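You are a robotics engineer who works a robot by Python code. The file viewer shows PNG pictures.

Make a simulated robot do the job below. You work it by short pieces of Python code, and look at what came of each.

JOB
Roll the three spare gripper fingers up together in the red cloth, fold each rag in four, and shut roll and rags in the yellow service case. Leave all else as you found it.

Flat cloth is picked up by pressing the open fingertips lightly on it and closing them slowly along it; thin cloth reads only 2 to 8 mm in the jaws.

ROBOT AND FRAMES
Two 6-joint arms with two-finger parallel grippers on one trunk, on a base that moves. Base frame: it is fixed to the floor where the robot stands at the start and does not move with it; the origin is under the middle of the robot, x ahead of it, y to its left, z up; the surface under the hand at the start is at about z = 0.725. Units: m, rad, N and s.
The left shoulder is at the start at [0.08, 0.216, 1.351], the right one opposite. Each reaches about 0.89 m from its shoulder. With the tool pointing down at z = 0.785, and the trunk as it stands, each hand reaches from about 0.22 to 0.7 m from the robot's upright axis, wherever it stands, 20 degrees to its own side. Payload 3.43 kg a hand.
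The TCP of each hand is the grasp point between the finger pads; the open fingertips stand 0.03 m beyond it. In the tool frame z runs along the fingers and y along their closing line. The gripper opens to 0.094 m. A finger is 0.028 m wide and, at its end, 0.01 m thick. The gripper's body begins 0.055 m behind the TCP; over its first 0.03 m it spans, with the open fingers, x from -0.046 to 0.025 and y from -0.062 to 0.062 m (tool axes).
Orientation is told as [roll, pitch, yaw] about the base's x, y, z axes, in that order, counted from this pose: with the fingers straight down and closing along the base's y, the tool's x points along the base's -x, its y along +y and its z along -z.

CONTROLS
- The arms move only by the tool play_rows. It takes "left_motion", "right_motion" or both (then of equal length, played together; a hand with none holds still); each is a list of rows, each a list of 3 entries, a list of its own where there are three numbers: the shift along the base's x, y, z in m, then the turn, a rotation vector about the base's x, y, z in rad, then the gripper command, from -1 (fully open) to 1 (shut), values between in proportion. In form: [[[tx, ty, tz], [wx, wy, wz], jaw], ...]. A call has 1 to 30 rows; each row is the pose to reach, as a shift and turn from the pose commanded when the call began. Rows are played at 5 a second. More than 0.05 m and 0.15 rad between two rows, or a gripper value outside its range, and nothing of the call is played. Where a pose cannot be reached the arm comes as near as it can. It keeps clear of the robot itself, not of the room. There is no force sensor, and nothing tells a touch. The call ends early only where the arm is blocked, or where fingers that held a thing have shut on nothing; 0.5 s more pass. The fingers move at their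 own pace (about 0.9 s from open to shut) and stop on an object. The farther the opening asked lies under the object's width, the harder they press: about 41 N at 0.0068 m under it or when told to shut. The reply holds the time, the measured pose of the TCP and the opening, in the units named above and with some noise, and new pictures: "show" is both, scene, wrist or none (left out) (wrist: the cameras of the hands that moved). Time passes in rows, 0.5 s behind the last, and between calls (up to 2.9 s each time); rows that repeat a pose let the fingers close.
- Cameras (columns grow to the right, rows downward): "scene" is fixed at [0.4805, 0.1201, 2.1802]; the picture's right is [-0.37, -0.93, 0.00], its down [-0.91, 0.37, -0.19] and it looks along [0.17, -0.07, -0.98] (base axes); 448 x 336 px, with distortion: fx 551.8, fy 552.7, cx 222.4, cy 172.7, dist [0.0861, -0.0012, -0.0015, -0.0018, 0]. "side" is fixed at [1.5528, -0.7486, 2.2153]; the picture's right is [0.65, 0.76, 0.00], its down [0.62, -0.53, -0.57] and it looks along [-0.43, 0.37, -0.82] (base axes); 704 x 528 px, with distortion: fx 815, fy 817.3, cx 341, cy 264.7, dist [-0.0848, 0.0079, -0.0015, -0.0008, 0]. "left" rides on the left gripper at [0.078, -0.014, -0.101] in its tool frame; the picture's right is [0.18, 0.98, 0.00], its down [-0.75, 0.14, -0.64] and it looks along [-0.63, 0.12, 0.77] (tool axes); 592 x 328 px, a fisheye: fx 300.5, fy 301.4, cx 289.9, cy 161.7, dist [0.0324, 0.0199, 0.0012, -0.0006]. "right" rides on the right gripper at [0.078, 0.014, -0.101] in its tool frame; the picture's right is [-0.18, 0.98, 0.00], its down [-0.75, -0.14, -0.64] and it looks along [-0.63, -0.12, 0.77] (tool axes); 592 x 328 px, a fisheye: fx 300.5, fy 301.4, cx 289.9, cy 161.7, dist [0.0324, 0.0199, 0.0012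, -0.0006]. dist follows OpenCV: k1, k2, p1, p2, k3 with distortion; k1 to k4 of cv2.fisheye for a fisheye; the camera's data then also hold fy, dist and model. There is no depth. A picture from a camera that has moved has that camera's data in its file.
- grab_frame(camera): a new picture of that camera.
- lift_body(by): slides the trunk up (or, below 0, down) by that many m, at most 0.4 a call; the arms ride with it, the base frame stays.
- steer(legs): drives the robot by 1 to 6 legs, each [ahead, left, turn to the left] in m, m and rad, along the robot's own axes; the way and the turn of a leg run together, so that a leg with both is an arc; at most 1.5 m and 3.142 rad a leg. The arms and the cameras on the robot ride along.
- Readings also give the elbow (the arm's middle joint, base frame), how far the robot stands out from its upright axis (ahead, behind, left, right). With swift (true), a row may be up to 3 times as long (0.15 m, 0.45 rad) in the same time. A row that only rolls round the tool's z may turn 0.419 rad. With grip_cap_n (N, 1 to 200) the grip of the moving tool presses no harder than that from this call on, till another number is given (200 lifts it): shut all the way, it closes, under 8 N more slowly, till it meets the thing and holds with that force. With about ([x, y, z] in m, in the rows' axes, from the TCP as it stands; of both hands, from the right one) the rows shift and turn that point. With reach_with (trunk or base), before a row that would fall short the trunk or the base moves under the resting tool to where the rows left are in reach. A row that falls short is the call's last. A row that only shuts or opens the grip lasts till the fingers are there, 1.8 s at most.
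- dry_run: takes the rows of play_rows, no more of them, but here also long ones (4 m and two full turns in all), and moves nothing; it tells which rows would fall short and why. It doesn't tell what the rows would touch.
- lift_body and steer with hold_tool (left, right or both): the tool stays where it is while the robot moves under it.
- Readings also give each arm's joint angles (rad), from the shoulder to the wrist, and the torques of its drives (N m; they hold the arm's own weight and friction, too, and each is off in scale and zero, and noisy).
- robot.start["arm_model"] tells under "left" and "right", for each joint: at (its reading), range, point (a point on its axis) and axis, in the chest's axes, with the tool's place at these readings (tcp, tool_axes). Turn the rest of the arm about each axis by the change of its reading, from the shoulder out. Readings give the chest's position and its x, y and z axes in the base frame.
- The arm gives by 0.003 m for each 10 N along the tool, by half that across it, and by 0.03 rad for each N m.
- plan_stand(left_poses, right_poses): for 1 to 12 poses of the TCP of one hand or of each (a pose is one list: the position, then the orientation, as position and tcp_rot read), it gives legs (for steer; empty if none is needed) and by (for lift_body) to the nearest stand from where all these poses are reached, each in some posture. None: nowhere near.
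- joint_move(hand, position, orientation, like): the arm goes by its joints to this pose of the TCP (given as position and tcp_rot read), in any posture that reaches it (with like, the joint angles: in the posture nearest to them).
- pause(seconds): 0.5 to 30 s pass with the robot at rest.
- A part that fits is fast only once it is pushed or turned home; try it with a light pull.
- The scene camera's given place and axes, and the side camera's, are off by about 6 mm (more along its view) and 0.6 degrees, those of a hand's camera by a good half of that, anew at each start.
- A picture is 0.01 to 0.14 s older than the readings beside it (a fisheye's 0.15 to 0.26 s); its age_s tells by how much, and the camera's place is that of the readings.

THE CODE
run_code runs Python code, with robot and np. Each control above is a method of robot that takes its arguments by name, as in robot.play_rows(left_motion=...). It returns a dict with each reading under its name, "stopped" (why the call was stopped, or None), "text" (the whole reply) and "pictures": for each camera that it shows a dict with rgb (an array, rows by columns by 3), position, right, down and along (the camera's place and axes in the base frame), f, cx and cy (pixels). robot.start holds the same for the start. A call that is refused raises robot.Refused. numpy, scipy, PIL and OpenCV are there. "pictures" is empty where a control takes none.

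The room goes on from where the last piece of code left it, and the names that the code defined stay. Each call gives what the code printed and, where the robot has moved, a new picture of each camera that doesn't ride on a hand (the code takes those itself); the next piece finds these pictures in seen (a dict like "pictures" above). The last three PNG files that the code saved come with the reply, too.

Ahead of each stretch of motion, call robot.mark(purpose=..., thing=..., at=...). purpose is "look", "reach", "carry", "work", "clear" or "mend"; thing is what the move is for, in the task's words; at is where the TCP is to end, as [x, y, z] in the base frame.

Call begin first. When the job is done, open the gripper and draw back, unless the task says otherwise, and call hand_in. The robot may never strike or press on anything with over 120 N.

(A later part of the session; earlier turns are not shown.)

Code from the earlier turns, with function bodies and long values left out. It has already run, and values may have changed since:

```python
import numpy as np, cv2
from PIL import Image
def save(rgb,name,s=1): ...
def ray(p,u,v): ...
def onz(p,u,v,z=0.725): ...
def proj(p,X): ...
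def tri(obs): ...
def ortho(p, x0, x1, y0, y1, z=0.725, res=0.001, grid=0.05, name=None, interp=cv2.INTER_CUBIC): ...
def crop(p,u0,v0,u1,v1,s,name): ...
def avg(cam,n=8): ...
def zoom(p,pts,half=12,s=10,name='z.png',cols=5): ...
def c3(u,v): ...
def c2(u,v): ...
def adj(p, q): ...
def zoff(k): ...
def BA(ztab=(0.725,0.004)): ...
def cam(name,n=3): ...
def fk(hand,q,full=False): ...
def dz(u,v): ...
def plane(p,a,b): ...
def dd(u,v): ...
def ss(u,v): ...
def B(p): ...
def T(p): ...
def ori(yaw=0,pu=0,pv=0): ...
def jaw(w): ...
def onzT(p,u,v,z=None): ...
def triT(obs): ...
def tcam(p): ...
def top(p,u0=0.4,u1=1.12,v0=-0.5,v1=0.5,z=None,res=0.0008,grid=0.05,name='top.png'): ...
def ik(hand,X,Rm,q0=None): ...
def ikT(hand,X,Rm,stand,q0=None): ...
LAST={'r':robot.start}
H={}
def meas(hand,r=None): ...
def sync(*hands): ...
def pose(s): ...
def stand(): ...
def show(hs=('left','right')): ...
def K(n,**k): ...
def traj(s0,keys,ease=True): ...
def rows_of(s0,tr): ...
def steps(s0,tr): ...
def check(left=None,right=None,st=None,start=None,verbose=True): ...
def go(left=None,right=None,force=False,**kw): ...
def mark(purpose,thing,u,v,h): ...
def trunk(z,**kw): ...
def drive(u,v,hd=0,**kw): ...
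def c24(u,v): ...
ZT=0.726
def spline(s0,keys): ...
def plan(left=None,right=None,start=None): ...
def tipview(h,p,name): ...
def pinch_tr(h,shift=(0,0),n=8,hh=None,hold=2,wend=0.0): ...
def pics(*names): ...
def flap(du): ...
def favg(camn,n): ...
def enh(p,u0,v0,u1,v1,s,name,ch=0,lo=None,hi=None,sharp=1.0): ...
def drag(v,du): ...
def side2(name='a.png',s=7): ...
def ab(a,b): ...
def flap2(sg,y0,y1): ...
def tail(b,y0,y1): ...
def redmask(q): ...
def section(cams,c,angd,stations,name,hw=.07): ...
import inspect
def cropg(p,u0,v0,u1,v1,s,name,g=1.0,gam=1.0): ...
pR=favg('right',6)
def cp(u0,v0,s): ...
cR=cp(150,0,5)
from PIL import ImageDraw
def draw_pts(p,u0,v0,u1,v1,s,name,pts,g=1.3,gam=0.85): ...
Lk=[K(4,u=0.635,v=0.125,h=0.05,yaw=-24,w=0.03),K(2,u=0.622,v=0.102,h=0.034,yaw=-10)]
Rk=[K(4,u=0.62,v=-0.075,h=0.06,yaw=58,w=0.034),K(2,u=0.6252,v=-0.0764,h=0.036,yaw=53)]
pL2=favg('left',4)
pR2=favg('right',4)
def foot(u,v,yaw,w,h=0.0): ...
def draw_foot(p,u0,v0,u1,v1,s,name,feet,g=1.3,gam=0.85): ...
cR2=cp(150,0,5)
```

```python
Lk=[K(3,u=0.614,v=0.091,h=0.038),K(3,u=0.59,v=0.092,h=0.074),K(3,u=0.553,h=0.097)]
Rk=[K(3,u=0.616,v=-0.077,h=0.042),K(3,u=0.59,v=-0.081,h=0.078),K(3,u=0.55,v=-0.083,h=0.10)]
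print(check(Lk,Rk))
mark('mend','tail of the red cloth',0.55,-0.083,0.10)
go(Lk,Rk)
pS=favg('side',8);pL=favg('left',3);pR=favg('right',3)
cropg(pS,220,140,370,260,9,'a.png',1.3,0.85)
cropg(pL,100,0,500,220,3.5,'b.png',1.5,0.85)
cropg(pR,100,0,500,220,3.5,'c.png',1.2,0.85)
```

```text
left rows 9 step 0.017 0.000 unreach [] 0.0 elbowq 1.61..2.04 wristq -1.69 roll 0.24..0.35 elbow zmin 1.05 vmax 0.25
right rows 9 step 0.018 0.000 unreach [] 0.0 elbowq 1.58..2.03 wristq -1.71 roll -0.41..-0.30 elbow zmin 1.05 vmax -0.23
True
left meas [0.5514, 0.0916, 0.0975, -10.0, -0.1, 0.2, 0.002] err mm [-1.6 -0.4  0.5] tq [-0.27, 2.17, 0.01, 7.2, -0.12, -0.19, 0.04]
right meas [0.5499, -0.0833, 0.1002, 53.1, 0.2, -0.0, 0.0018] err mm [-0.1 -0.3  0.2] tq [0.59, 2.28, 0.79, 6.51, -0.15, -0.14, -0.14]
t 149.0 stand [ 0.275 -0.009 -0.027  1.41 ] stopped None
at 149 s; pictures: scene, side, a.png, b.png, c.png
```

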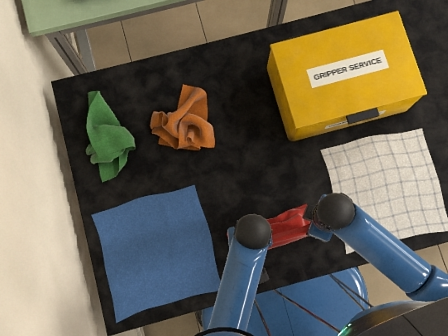

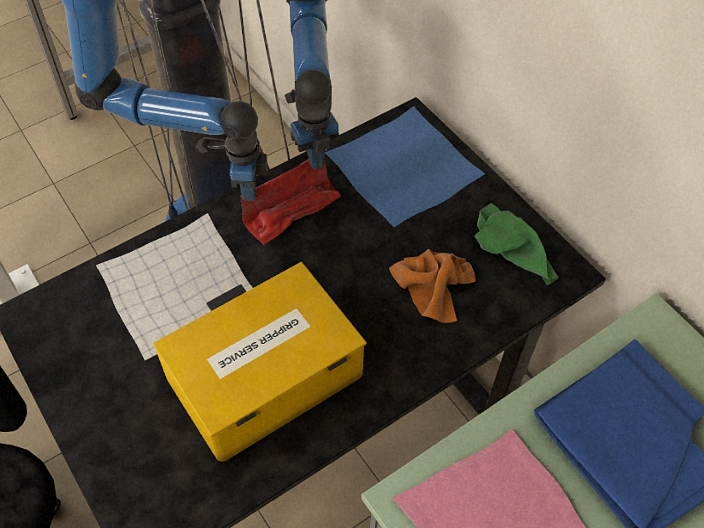

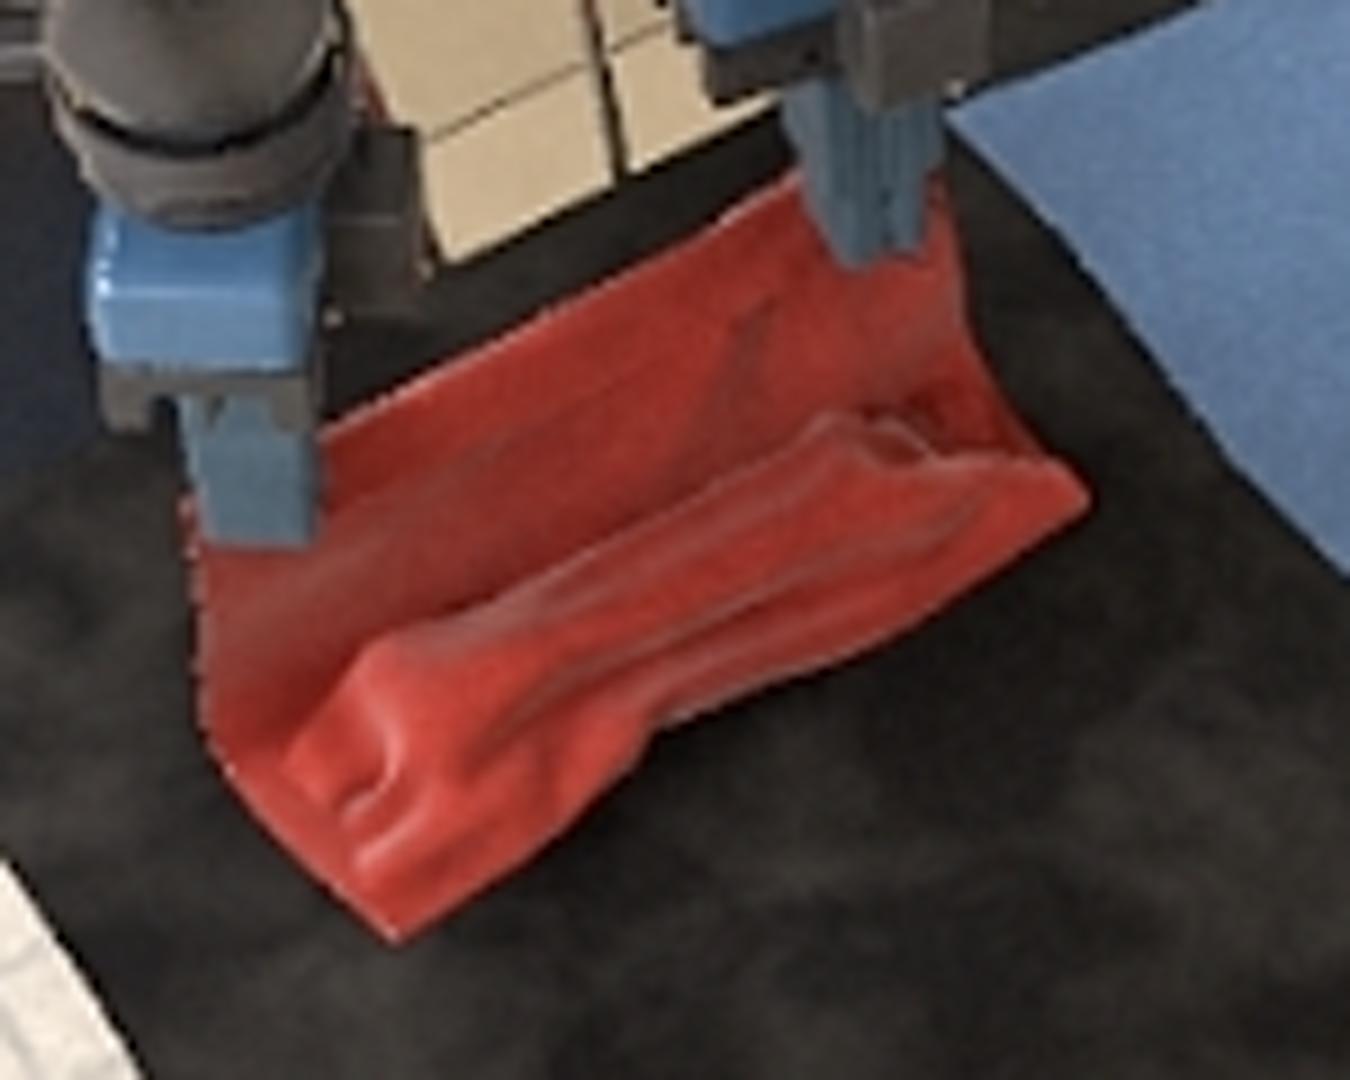

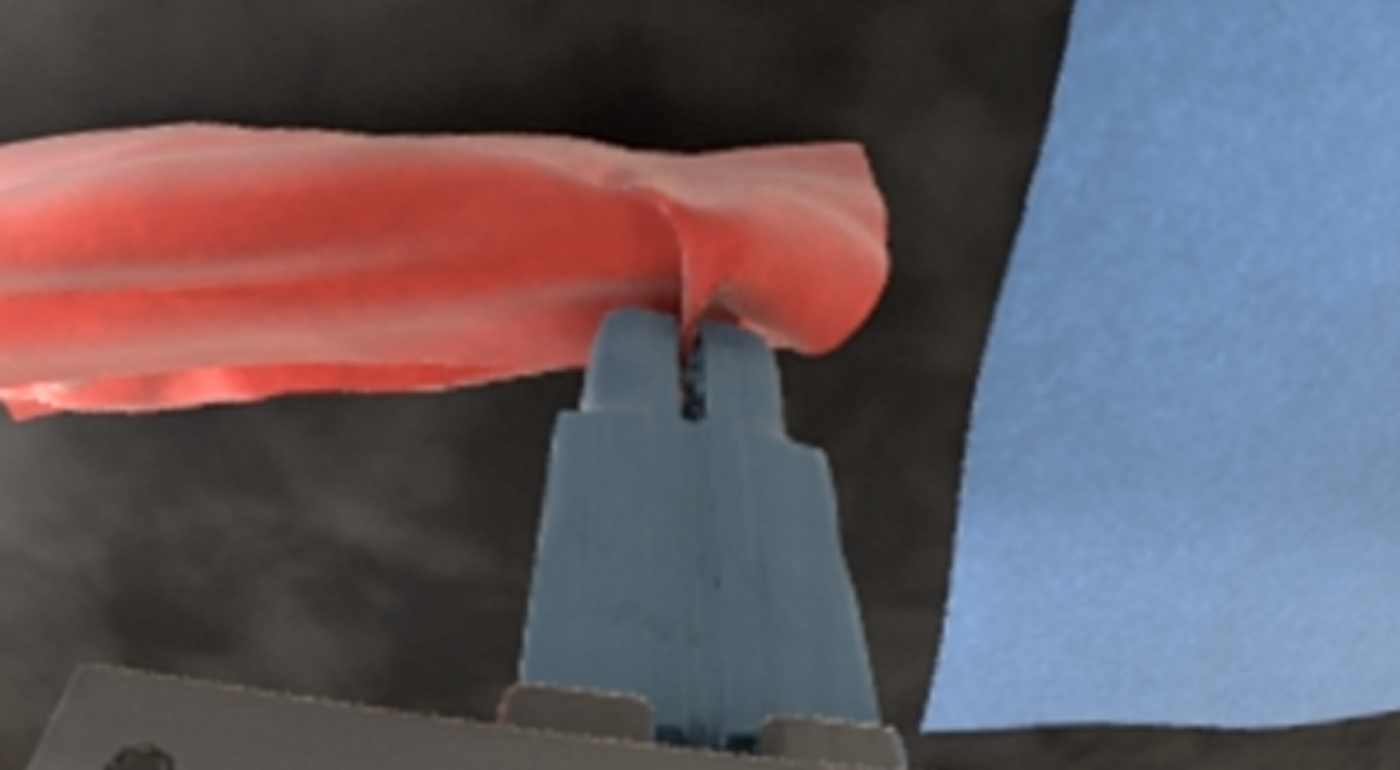

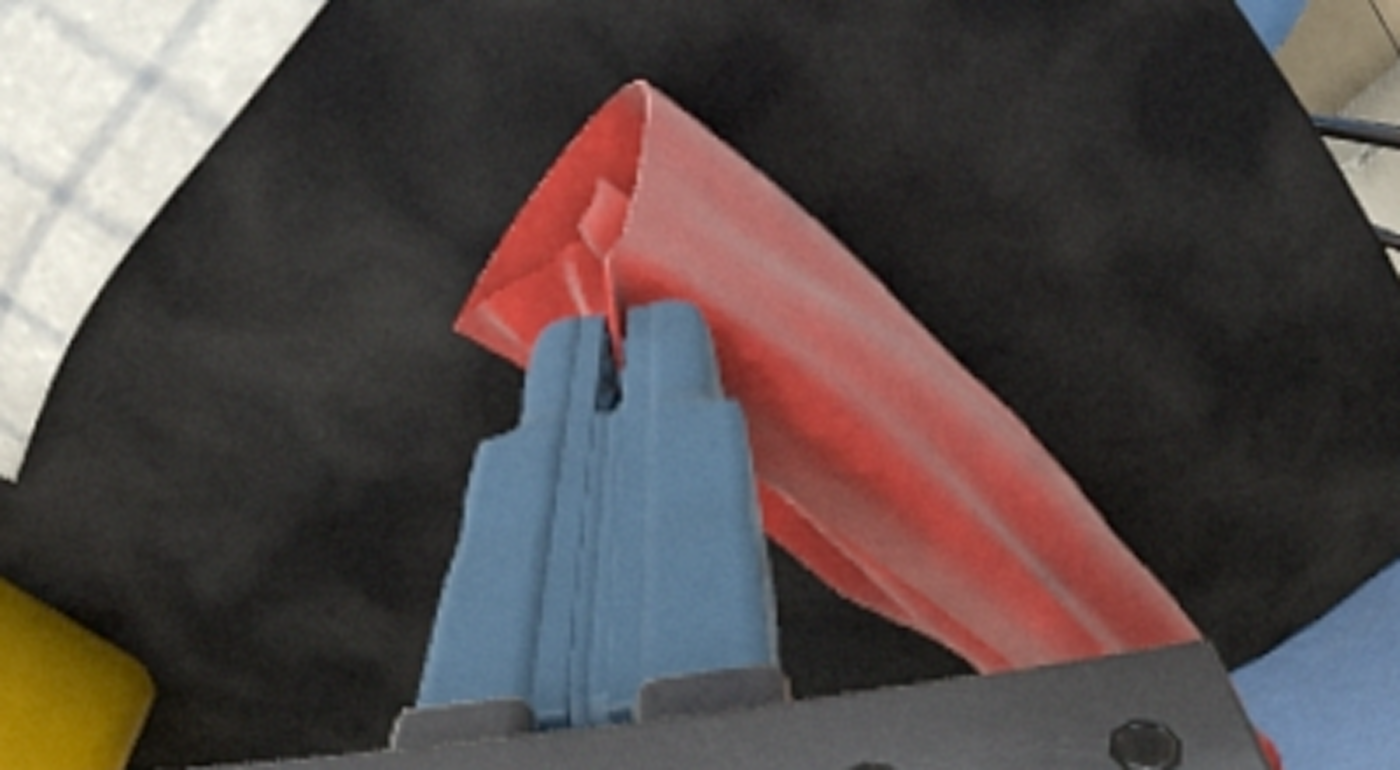

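```python
pC=favg('scene',8);pS=favg('side',14)
cropg(pC,255,190,325,260,14,'a.png',1.3,0.85)
top(pS,0.48,0.66,-0.13,0.16,z=ZT+0.0,res=0.00022,grid=0.02,name='b.png')
a=np.array(Image.open('b.png')).astype(float);Image.fromarray(np.clip(255*(a*1.5/255)**0.9,0,255).astype(np.uint8)).save('b.png')
cropg(pS,235,160,350,250,12,'c.png',1.5,1.0)
```

```text
at 149 s; pictures: a.png, b.png, c.png
```

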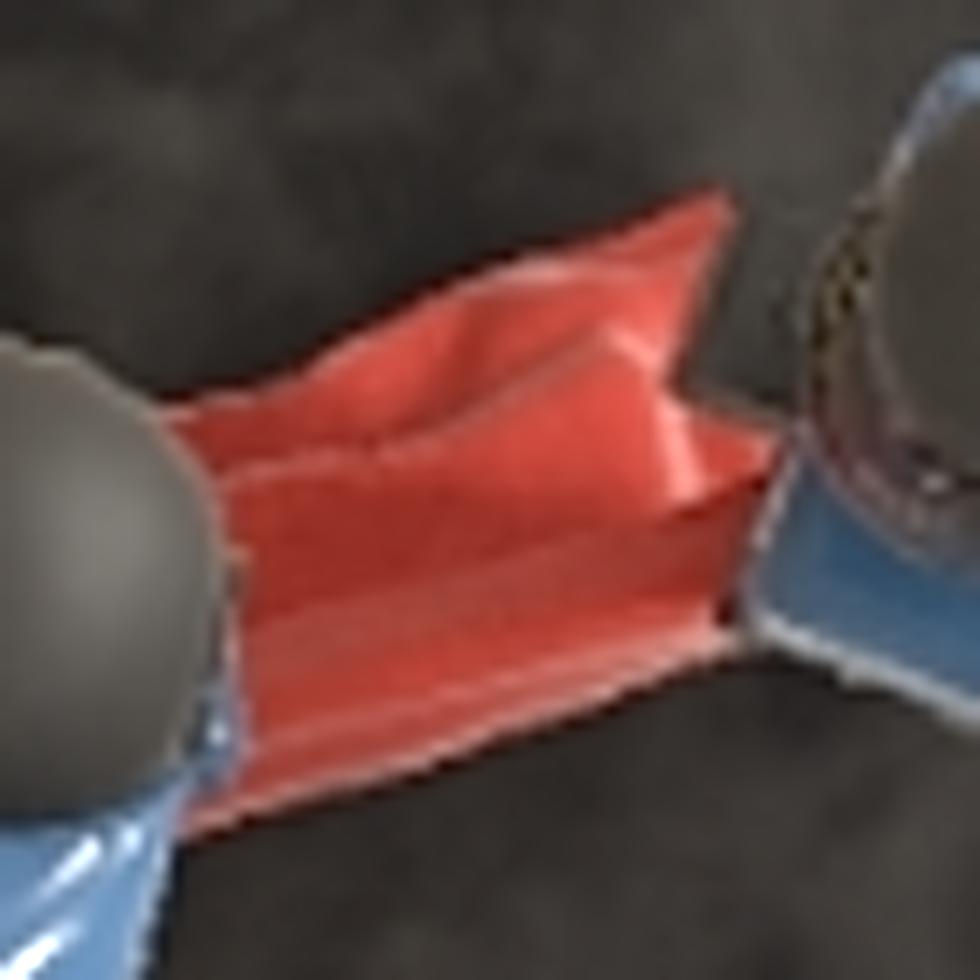

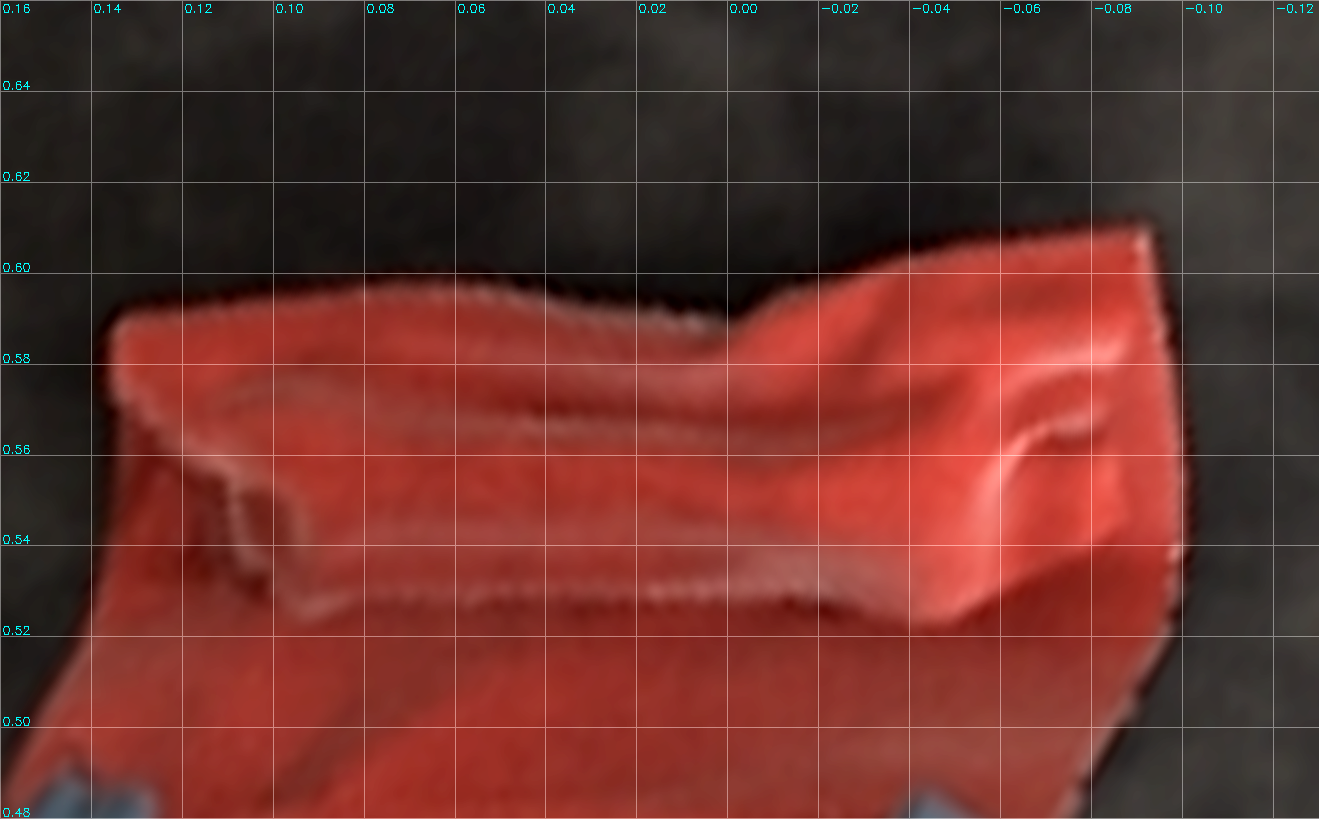

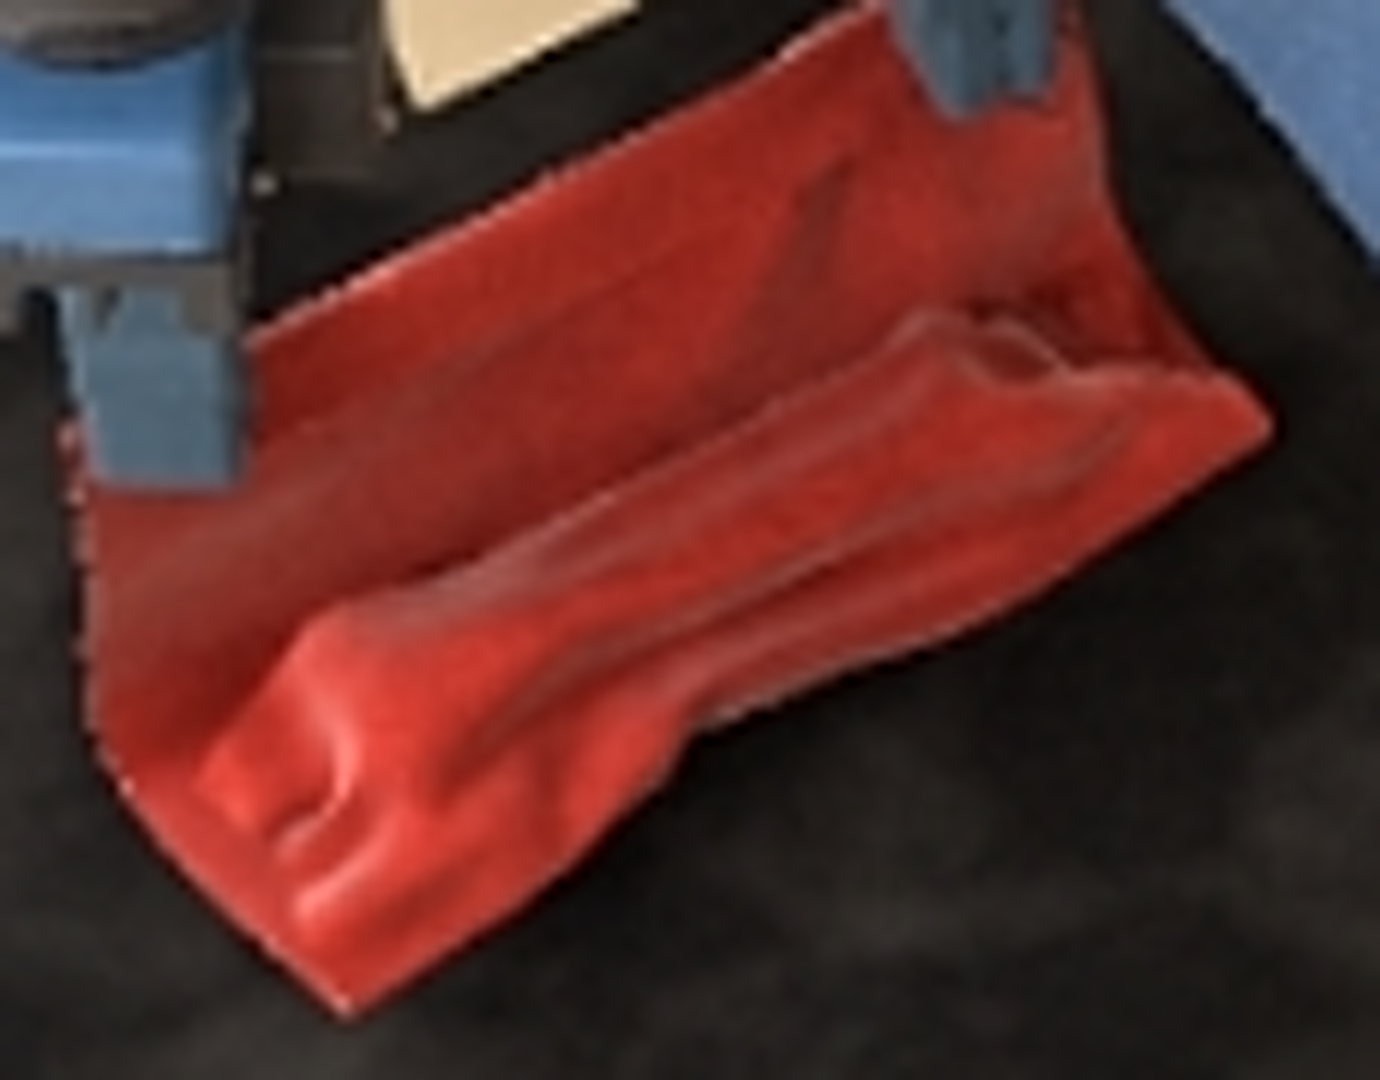

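```python
Lk=[K(4,u=0.562,h=0.122)]
Rk=[K(4,u=0.56,v=-0.084,h=0.124)]
mark('mend','tail of the red cloth',0.56,-0.084,0.124)
go(Lk,Rk)
pS=favg('side',10);pL=favg('left',3);pR=favg('right',3)
cropg(pS,235,150,355,250,11,'a.png',1.5,1.0)
cropg(pL,60,0,500,220,3.2,'b.png',1.5,0.85)
cropg(pR,100,0,500,220,3.5,'c.png',1.2,0.85)
```

```text
left meas [0.5611, 0.0917, 0.1223, -10.0, -0.1, 0.2, 0.002] err mm [-0.9 -0.3  0.3] tq [-0.31, 2.53, 0.18, 7.28, -0.17, -0.22, 0.02]
right meas [0.56, -0.0839, 0.1239, 53.1, 0.2, 0.0, 0.0018] err mm [-0.   0.1 -0.1] tq [0.11, 2.51, 0.77, 6.52, -0.32, -0.06, -0.07]
t 150.5 stand [ 0.276 -0.009 -0.027  1.41 ] stopped None
at 151 s; pictures: scene, side, a.png, b.png, c.png
```

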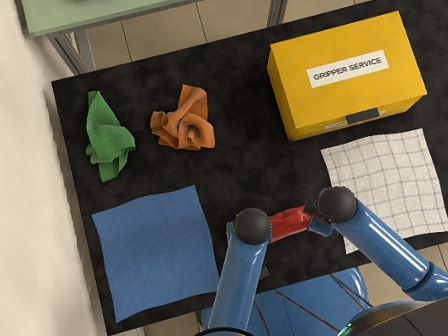

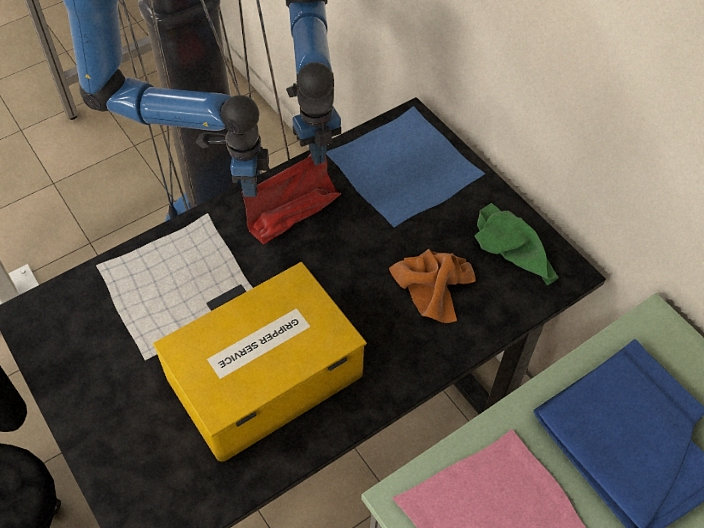

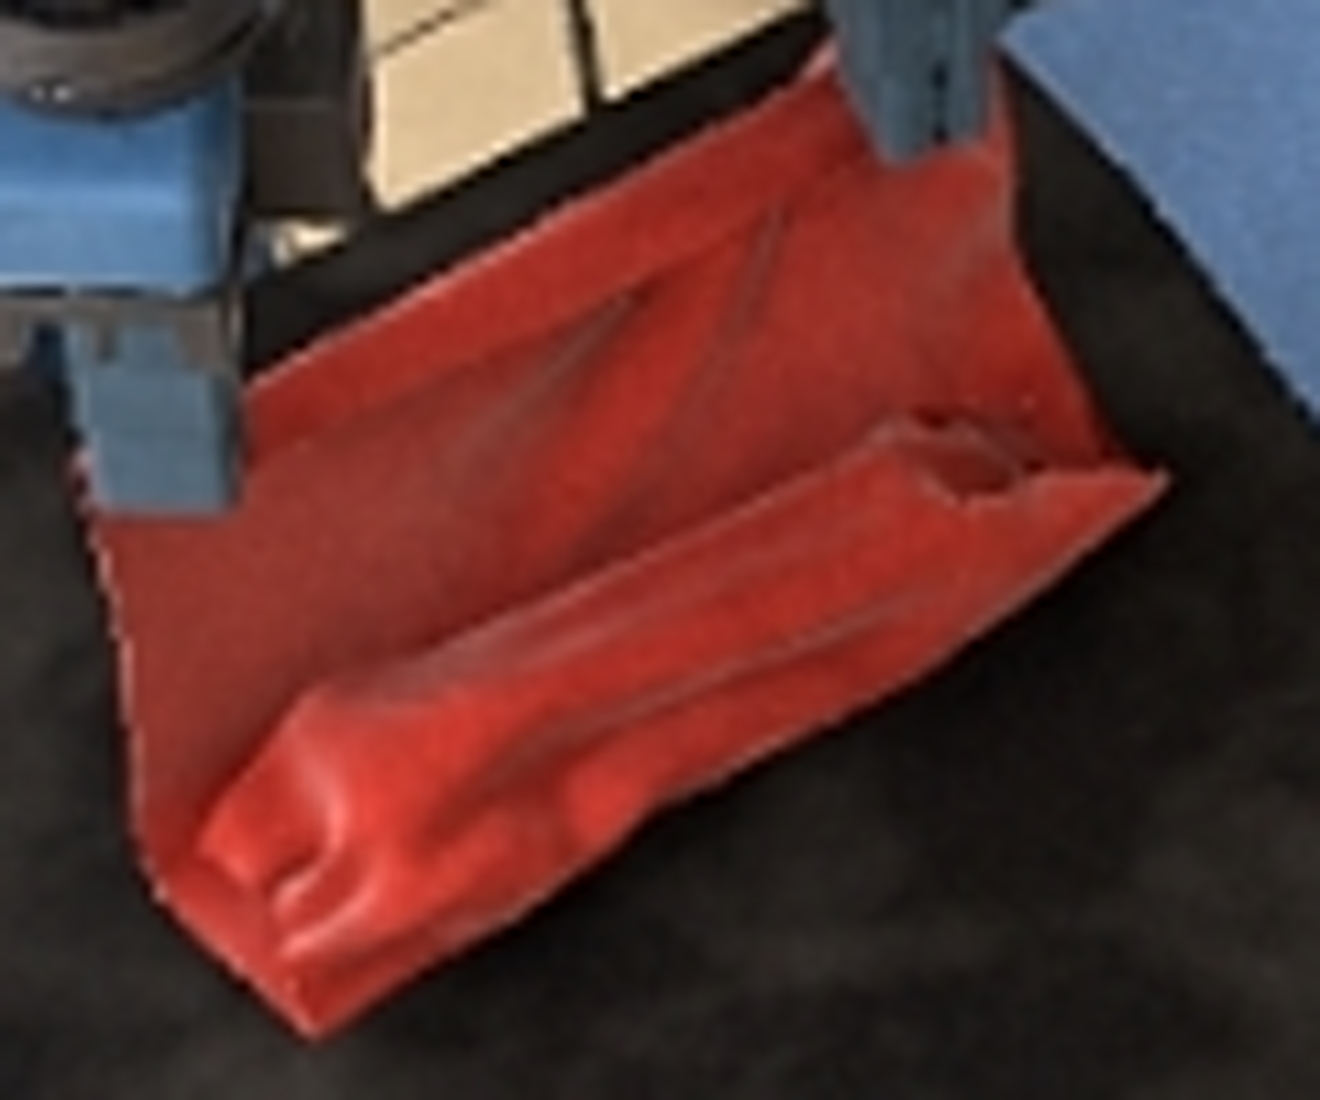

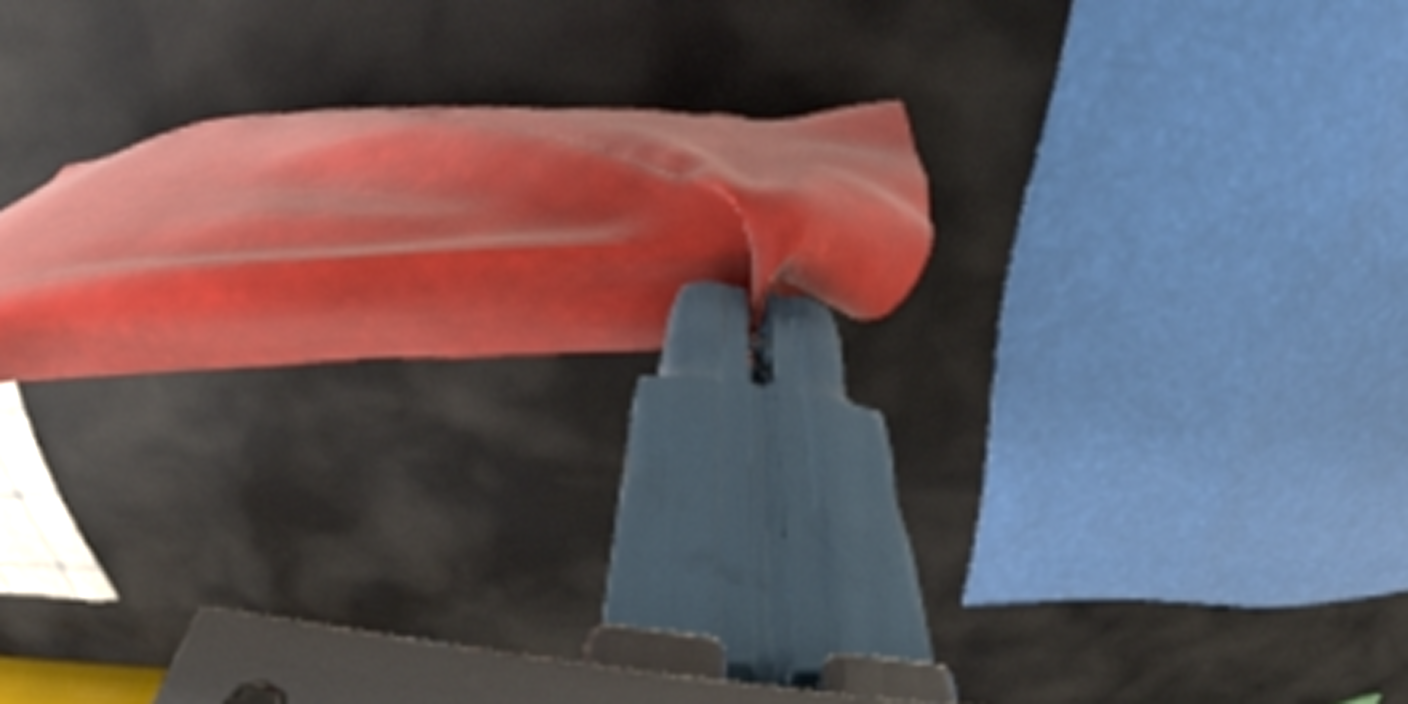

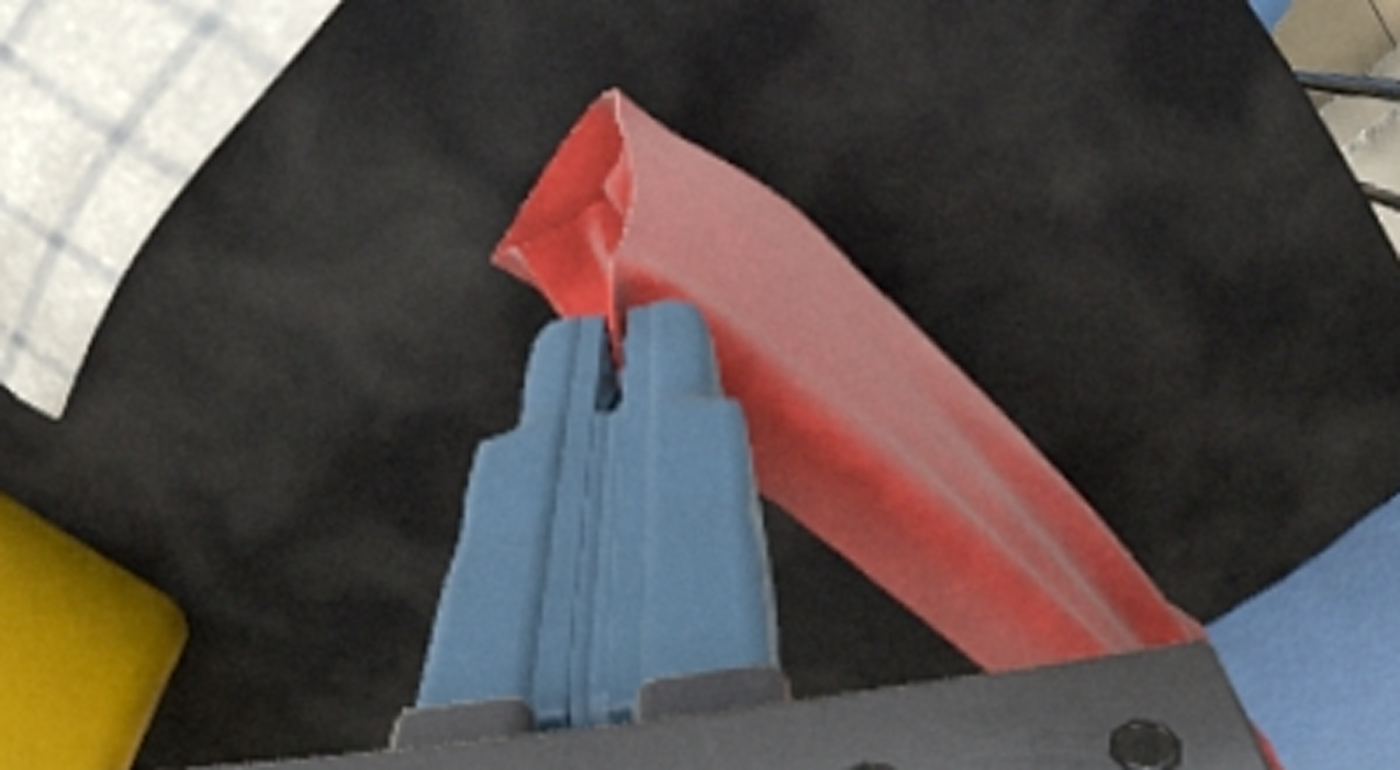

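```python
arc=[(0.593,0.114),(0.620,0.095),(0.638,0.068),(0.647,0.037),(0.646,0.015),(0.644,0.006)]
Lk=[K(2,u=a+0.003,h=b-0.001,v=0.092) for a,b in arc]
Rk=[K(2,u=a,h=b,v=-0.083) for a,b in arc]
print(check(Lk,Rk))
mark('mend','tail of the red cloth',0.644,-0.083,0.006)
go(Lk,Rk)
pS=favg('side',6);pL=favg('left',3);pR=favg('right',3)
cropg(pS,235,160,365,260,10,'a.png',1.5,1.0)
cropg(pL,0,0,500,220,2.8,'b.png',1.5,0.85)
cropg(pR,100,0,592,260,2.8,'c.png',1.2,0.85)
```

```text
left rows 12 step 0.019 0.000 unreach [] 0.0 elbowq 1.53..2.06 wristq -1.77 roll 0.20..0.30 elbow zmin 1.05 vmax 0.24
right rows 12 step 0.019 0.000 unreach [] 0.0 elbowq 1.51..2.04 wristq -1.78 roll -0.47..-0.35 elbow zmin 1.05 vmax -0.22
True
left meas [0.646, 0.0915, 0.0054, -10.0, -0.1, 0.2, 0.002] err mm [-1.  -0.5  0.4] tq [-0.19, 6.7, -0.03, 7.16, -0.04, -0.09, 0.02]
right meas [0.6439, -0.0829, 0.0061, 53.0, 0.1, -0.1, 0.0018] err mm [-0.1  0.1  0.1] tq [-0.29, 5.49, 0.64, 6.77, -0.24, -0.13, -0.05]
t 153.6 stand [ 0.276 -0.009 -0.027  1.41 ] stopped None
at 157 s; pictures: scene, side, a.png, b.png, c.png
```

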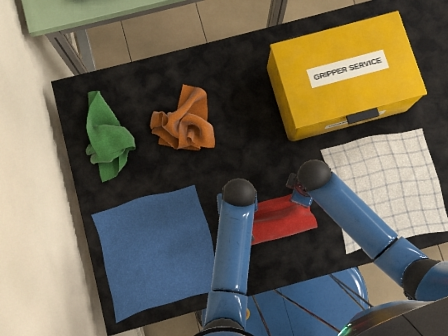

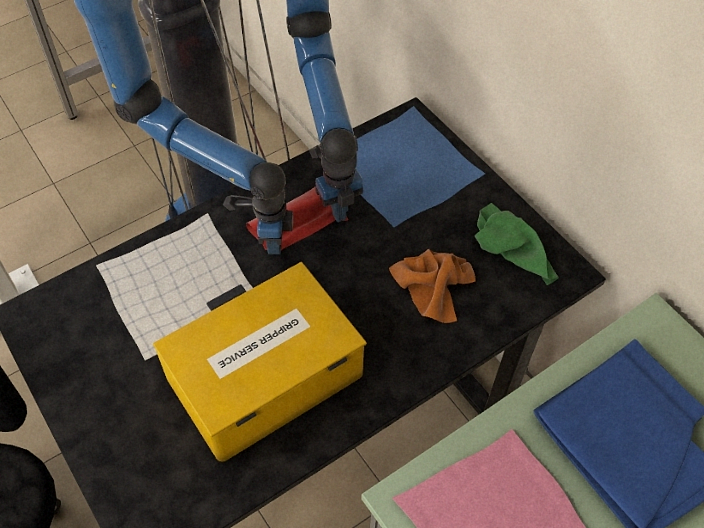

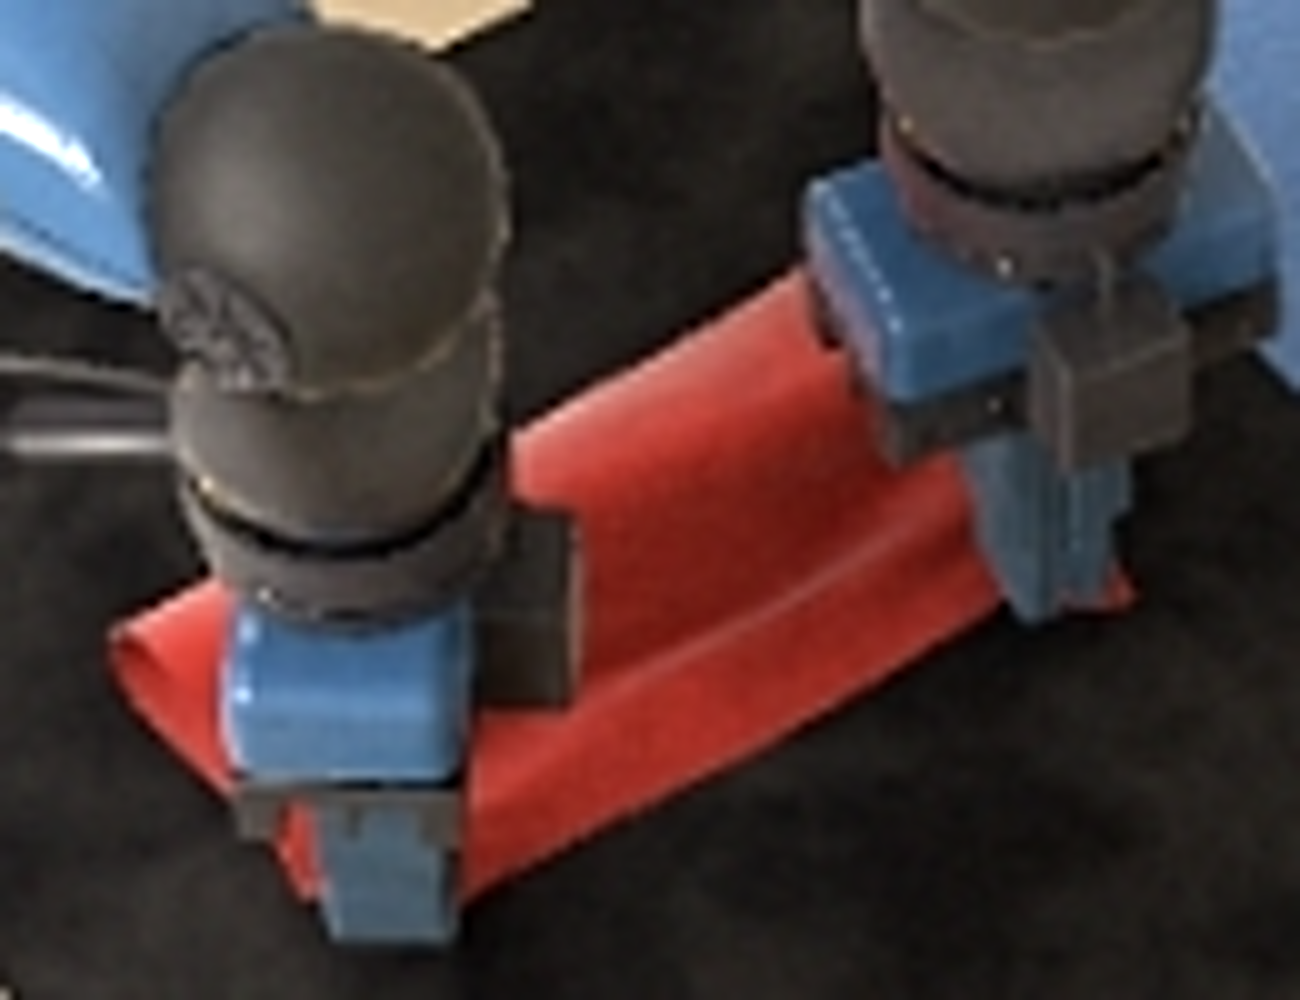

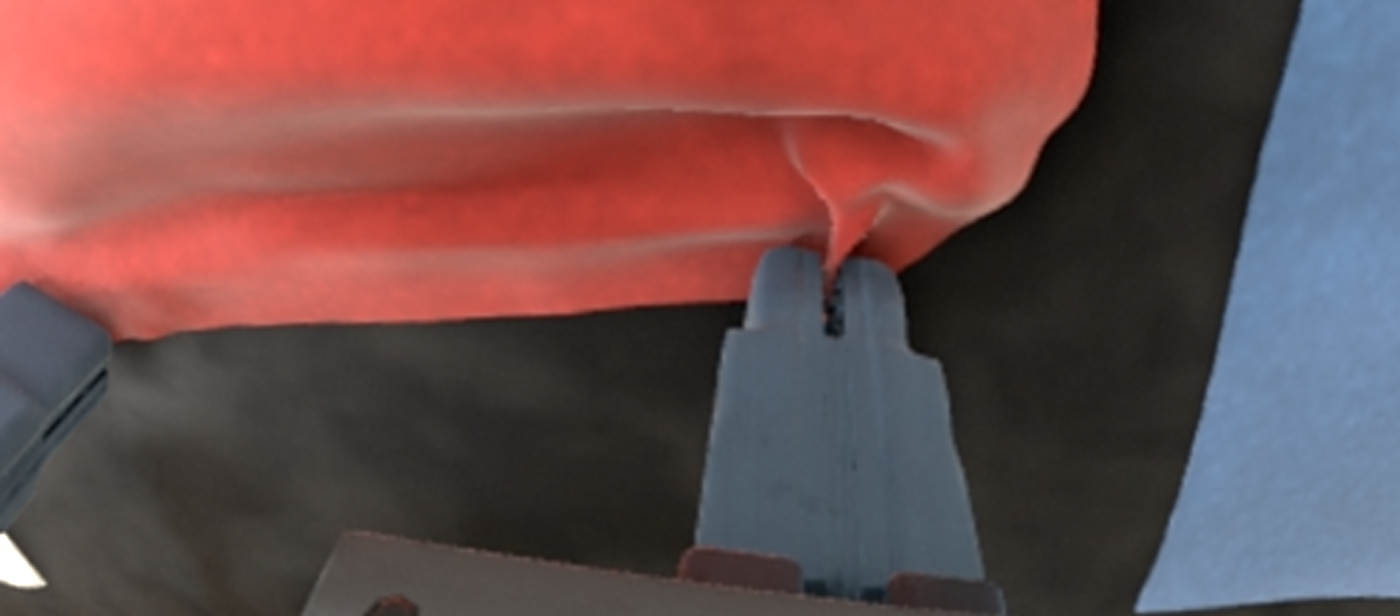

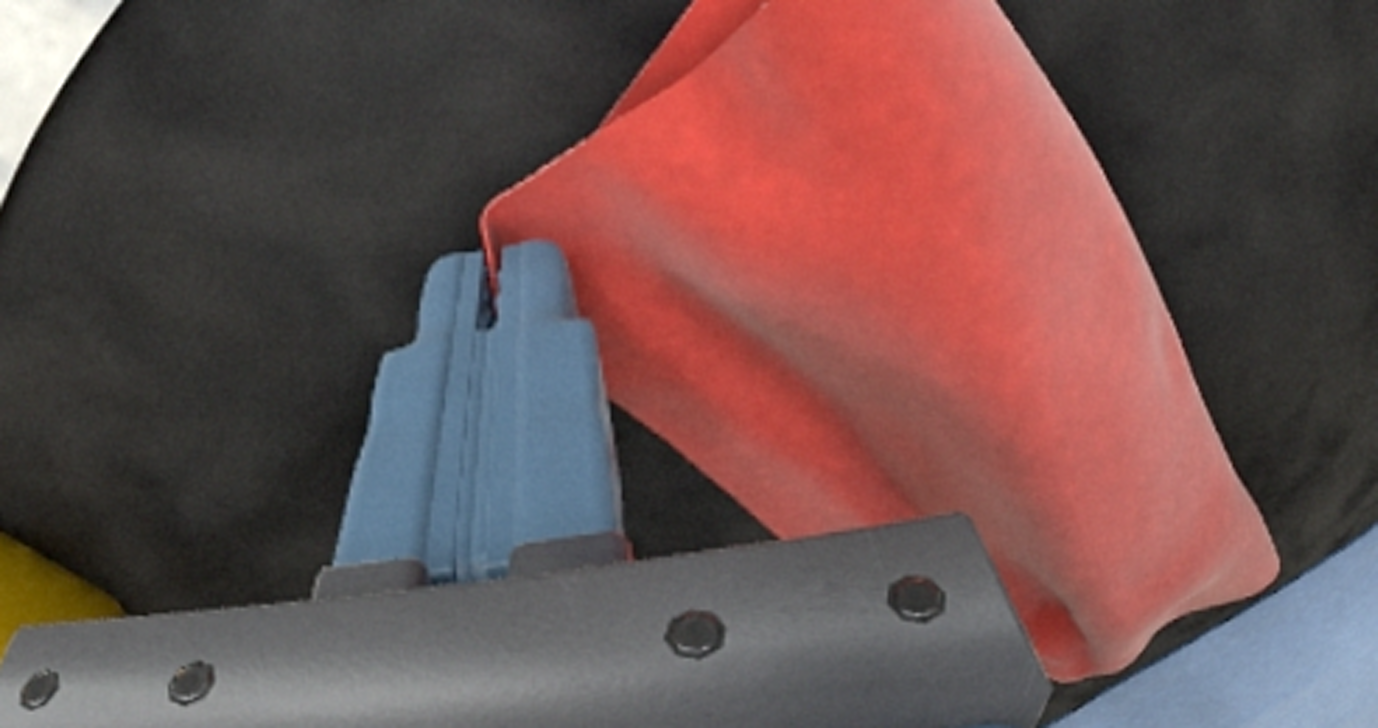

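```python
Lk=[K(2,u=0.655,h=0.005),K(3,w=0.022),K(2,u=0.66,v=0.10,h=0.05,w=0.026)]
Rk=[K(2,u=0.652,h=0.006),K(3,w=0.022),K(2,u=0.655,v=-0.09,h=0.05,w=0.026)]
Lk2=[K(12,u=0.60,v=0.26,h=0.10,yaw=20,w=0.03)]
Rk2=[K(5,u=0.66,v=-0.18,h=0.10,yaw=75,pu=25,w=0.04),K(7,u=0.70,v=-0.2645,h=0.15,yaw=90,pu=62,w=0.045)]
print(check(Lk+Lk2,Rk+Rk2))
```

```text
left rows 20 step 0.029 0.058 unreach [] 0.0 elbowq 1.50..2.01 wristq -1.71 roll 0.13..0.19 elbow zmin 1.05 vmax 0.21
right rows 20 step 0.027 0.146 unreach [] 0.0 elbowq 1.48..2.05 wristq -1.59 roll -2.36..-0.47 elbow zmin 1.05 vmax -0.18
True
at 157 s; pictures: none, as the robot has not moved
```

```python
def lidpath(ths,pus,uh=1.012,hh=0.130,R=0.238):
    return [K(1,u=uh-R*np.cos(np.radians(t)),h=hh+R*np.sin(np.radians(t)),pu=p,v=-0.2645,yaw=90) for t,p in zip(ths,pus)]
ths=np.arange(0,116,7);pus=np.interp(ths,[0,40,110],[62,55,30])
print(check(None,Rk+Rk2+[K(2,u=0.774,h=0.13)]+lidpath(ths,pus)))
print(LAST['r'].keys())
print(LAST['r']['text'][:1500])
```

```text
right rows 40 step 0.038 0.146 unreach [] 0.0 elbowq 0.92..2.15 wristq -1.59 roll -2.36..-0.47 elbow zmin 1.05 vmax -0.18
True
dict_keys(['stopped', 'text', 't', 'left_position', 'left_tcp_rot', 'left_width', 'left_joint angles', 'left_joint torques', 'left_elbow', 'right_position', 'right_tcp_rot', 'right_width', 'right_joint angles', 'right_joint torques', 'right_elbow', "left joints allow a turn about the tool's z of", "right joints allow a turn about the tool's z of", 'trunk travel left (down, up)', 'robot x, y, heading', 'stands out', 'chest position', 'chest axes', 'pictures'])
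t: 153.6
left_position: [0.6522, 0.02, 0.7614]
left_tcp_rot: [0.003, 0.002, -0.285]
left_width: 0.002
left_joint angles: [-0.379, -0.093, 0.0, 1.529, -0.003, -1.438, 0.204]
left_joint torques: [-0.19, 6.7, -0.03, 7.16, -0.04, -0.09, 0.02]
left_elbow: [0.379, 0.165, 1.046]
right_position: [0.6308, -0.153, 0.7621]
right_tcp_rot: [-0.003, 0.0, 0.815]
right_width: 0.0018
right_joint angles: [-0.459, -0.072, 0.0, 1.508, -0.003, -1.435, -0.466]
right_joint torques: [-0.29, 5.49, 0.64, 6.77, -0.24, -0.13, -0.05]
right_elbow: [0.339, -0.259, 1.046]
left joints allow a turn about the tool's z of: [3.142, -2.793]
right joints allow a turn about the tool's z of: [3.491, -2.443]
trunk travel left (down, up): [-0.742, 0.098]
robot x, y, heading: [0.2754, -0.0434, -0.108]
stands out: [0.42, 0.38, 0.33, 0.33]
chest position: [0.2729, -0.0394, 1.4103]
chest axes: [[0.9939, -0.1102, 0.0], [0.1102, 0.9939, 0.0], [0.0, 0.0, 1.0]]
at 157 s; pictures: none, as the robot has not moved
```

```python
import dis
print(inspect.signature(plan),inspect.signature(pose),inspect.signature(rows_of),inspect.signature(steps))
def qpath(hand,keys,st=None,start=None,every=1):
    st=st or stand()
    tr=plan(keys if hand=='left' else None,keys if hand=='right' else None,start) if start is not None else plan(keys if hand=='left' else None,keys if hand=='right' else None)
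    return tr
t=qpath('right',Rk+Rk2)
print(type(t),t if not isinstance(t,tuple) else [type(x) for x in t])
r=ikT('right',*pose(H['right']),stand(),np.array(LAST['r']['right_joint angles']))
print(r)
print({k:(v if k!='joints' else [(j.get('name'),j['range']) for j in v]) for k,v in robot.start['arm_model']['right'].items()} if isinstance(robot.start['arm_model']['right'],dict) else robot.start['arm_model']['right'])
```

```text
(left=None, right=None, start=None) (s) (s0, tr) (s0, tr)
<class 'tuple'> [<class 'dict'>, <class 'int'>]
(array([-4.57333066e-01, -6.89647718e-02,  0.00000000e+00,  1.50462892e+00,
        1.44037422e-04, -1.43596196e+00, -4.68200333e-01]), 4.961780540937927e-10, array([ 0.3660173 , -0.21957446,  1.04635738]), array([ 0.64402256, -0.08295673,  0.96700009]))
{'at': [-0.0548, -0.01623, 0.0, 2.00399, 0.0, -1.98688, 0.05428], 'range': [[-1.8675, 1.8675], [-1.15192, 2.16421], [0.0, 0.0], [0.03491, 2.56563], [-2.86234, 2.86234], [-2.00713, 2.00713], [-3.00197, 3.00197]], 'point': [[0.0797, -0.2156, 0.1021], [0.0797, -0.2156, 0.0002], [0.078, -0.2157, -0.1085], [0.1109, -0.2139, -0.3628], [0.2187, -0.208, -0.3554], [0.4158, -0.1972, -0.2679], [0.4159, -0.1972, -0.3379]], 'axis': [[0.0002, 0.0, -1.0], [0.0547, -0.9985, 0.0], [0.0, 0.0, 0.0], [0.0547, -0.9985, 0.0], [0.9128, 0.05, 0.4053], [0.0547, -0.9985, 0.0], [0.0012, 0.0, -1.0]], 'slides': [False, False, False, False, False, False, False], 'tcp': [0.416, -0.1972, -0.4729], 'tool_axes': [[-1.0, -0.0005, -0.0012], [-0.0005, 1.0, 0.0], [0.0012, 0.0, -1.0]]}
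at 157 s; pictures: none, as the robot has not moved
```

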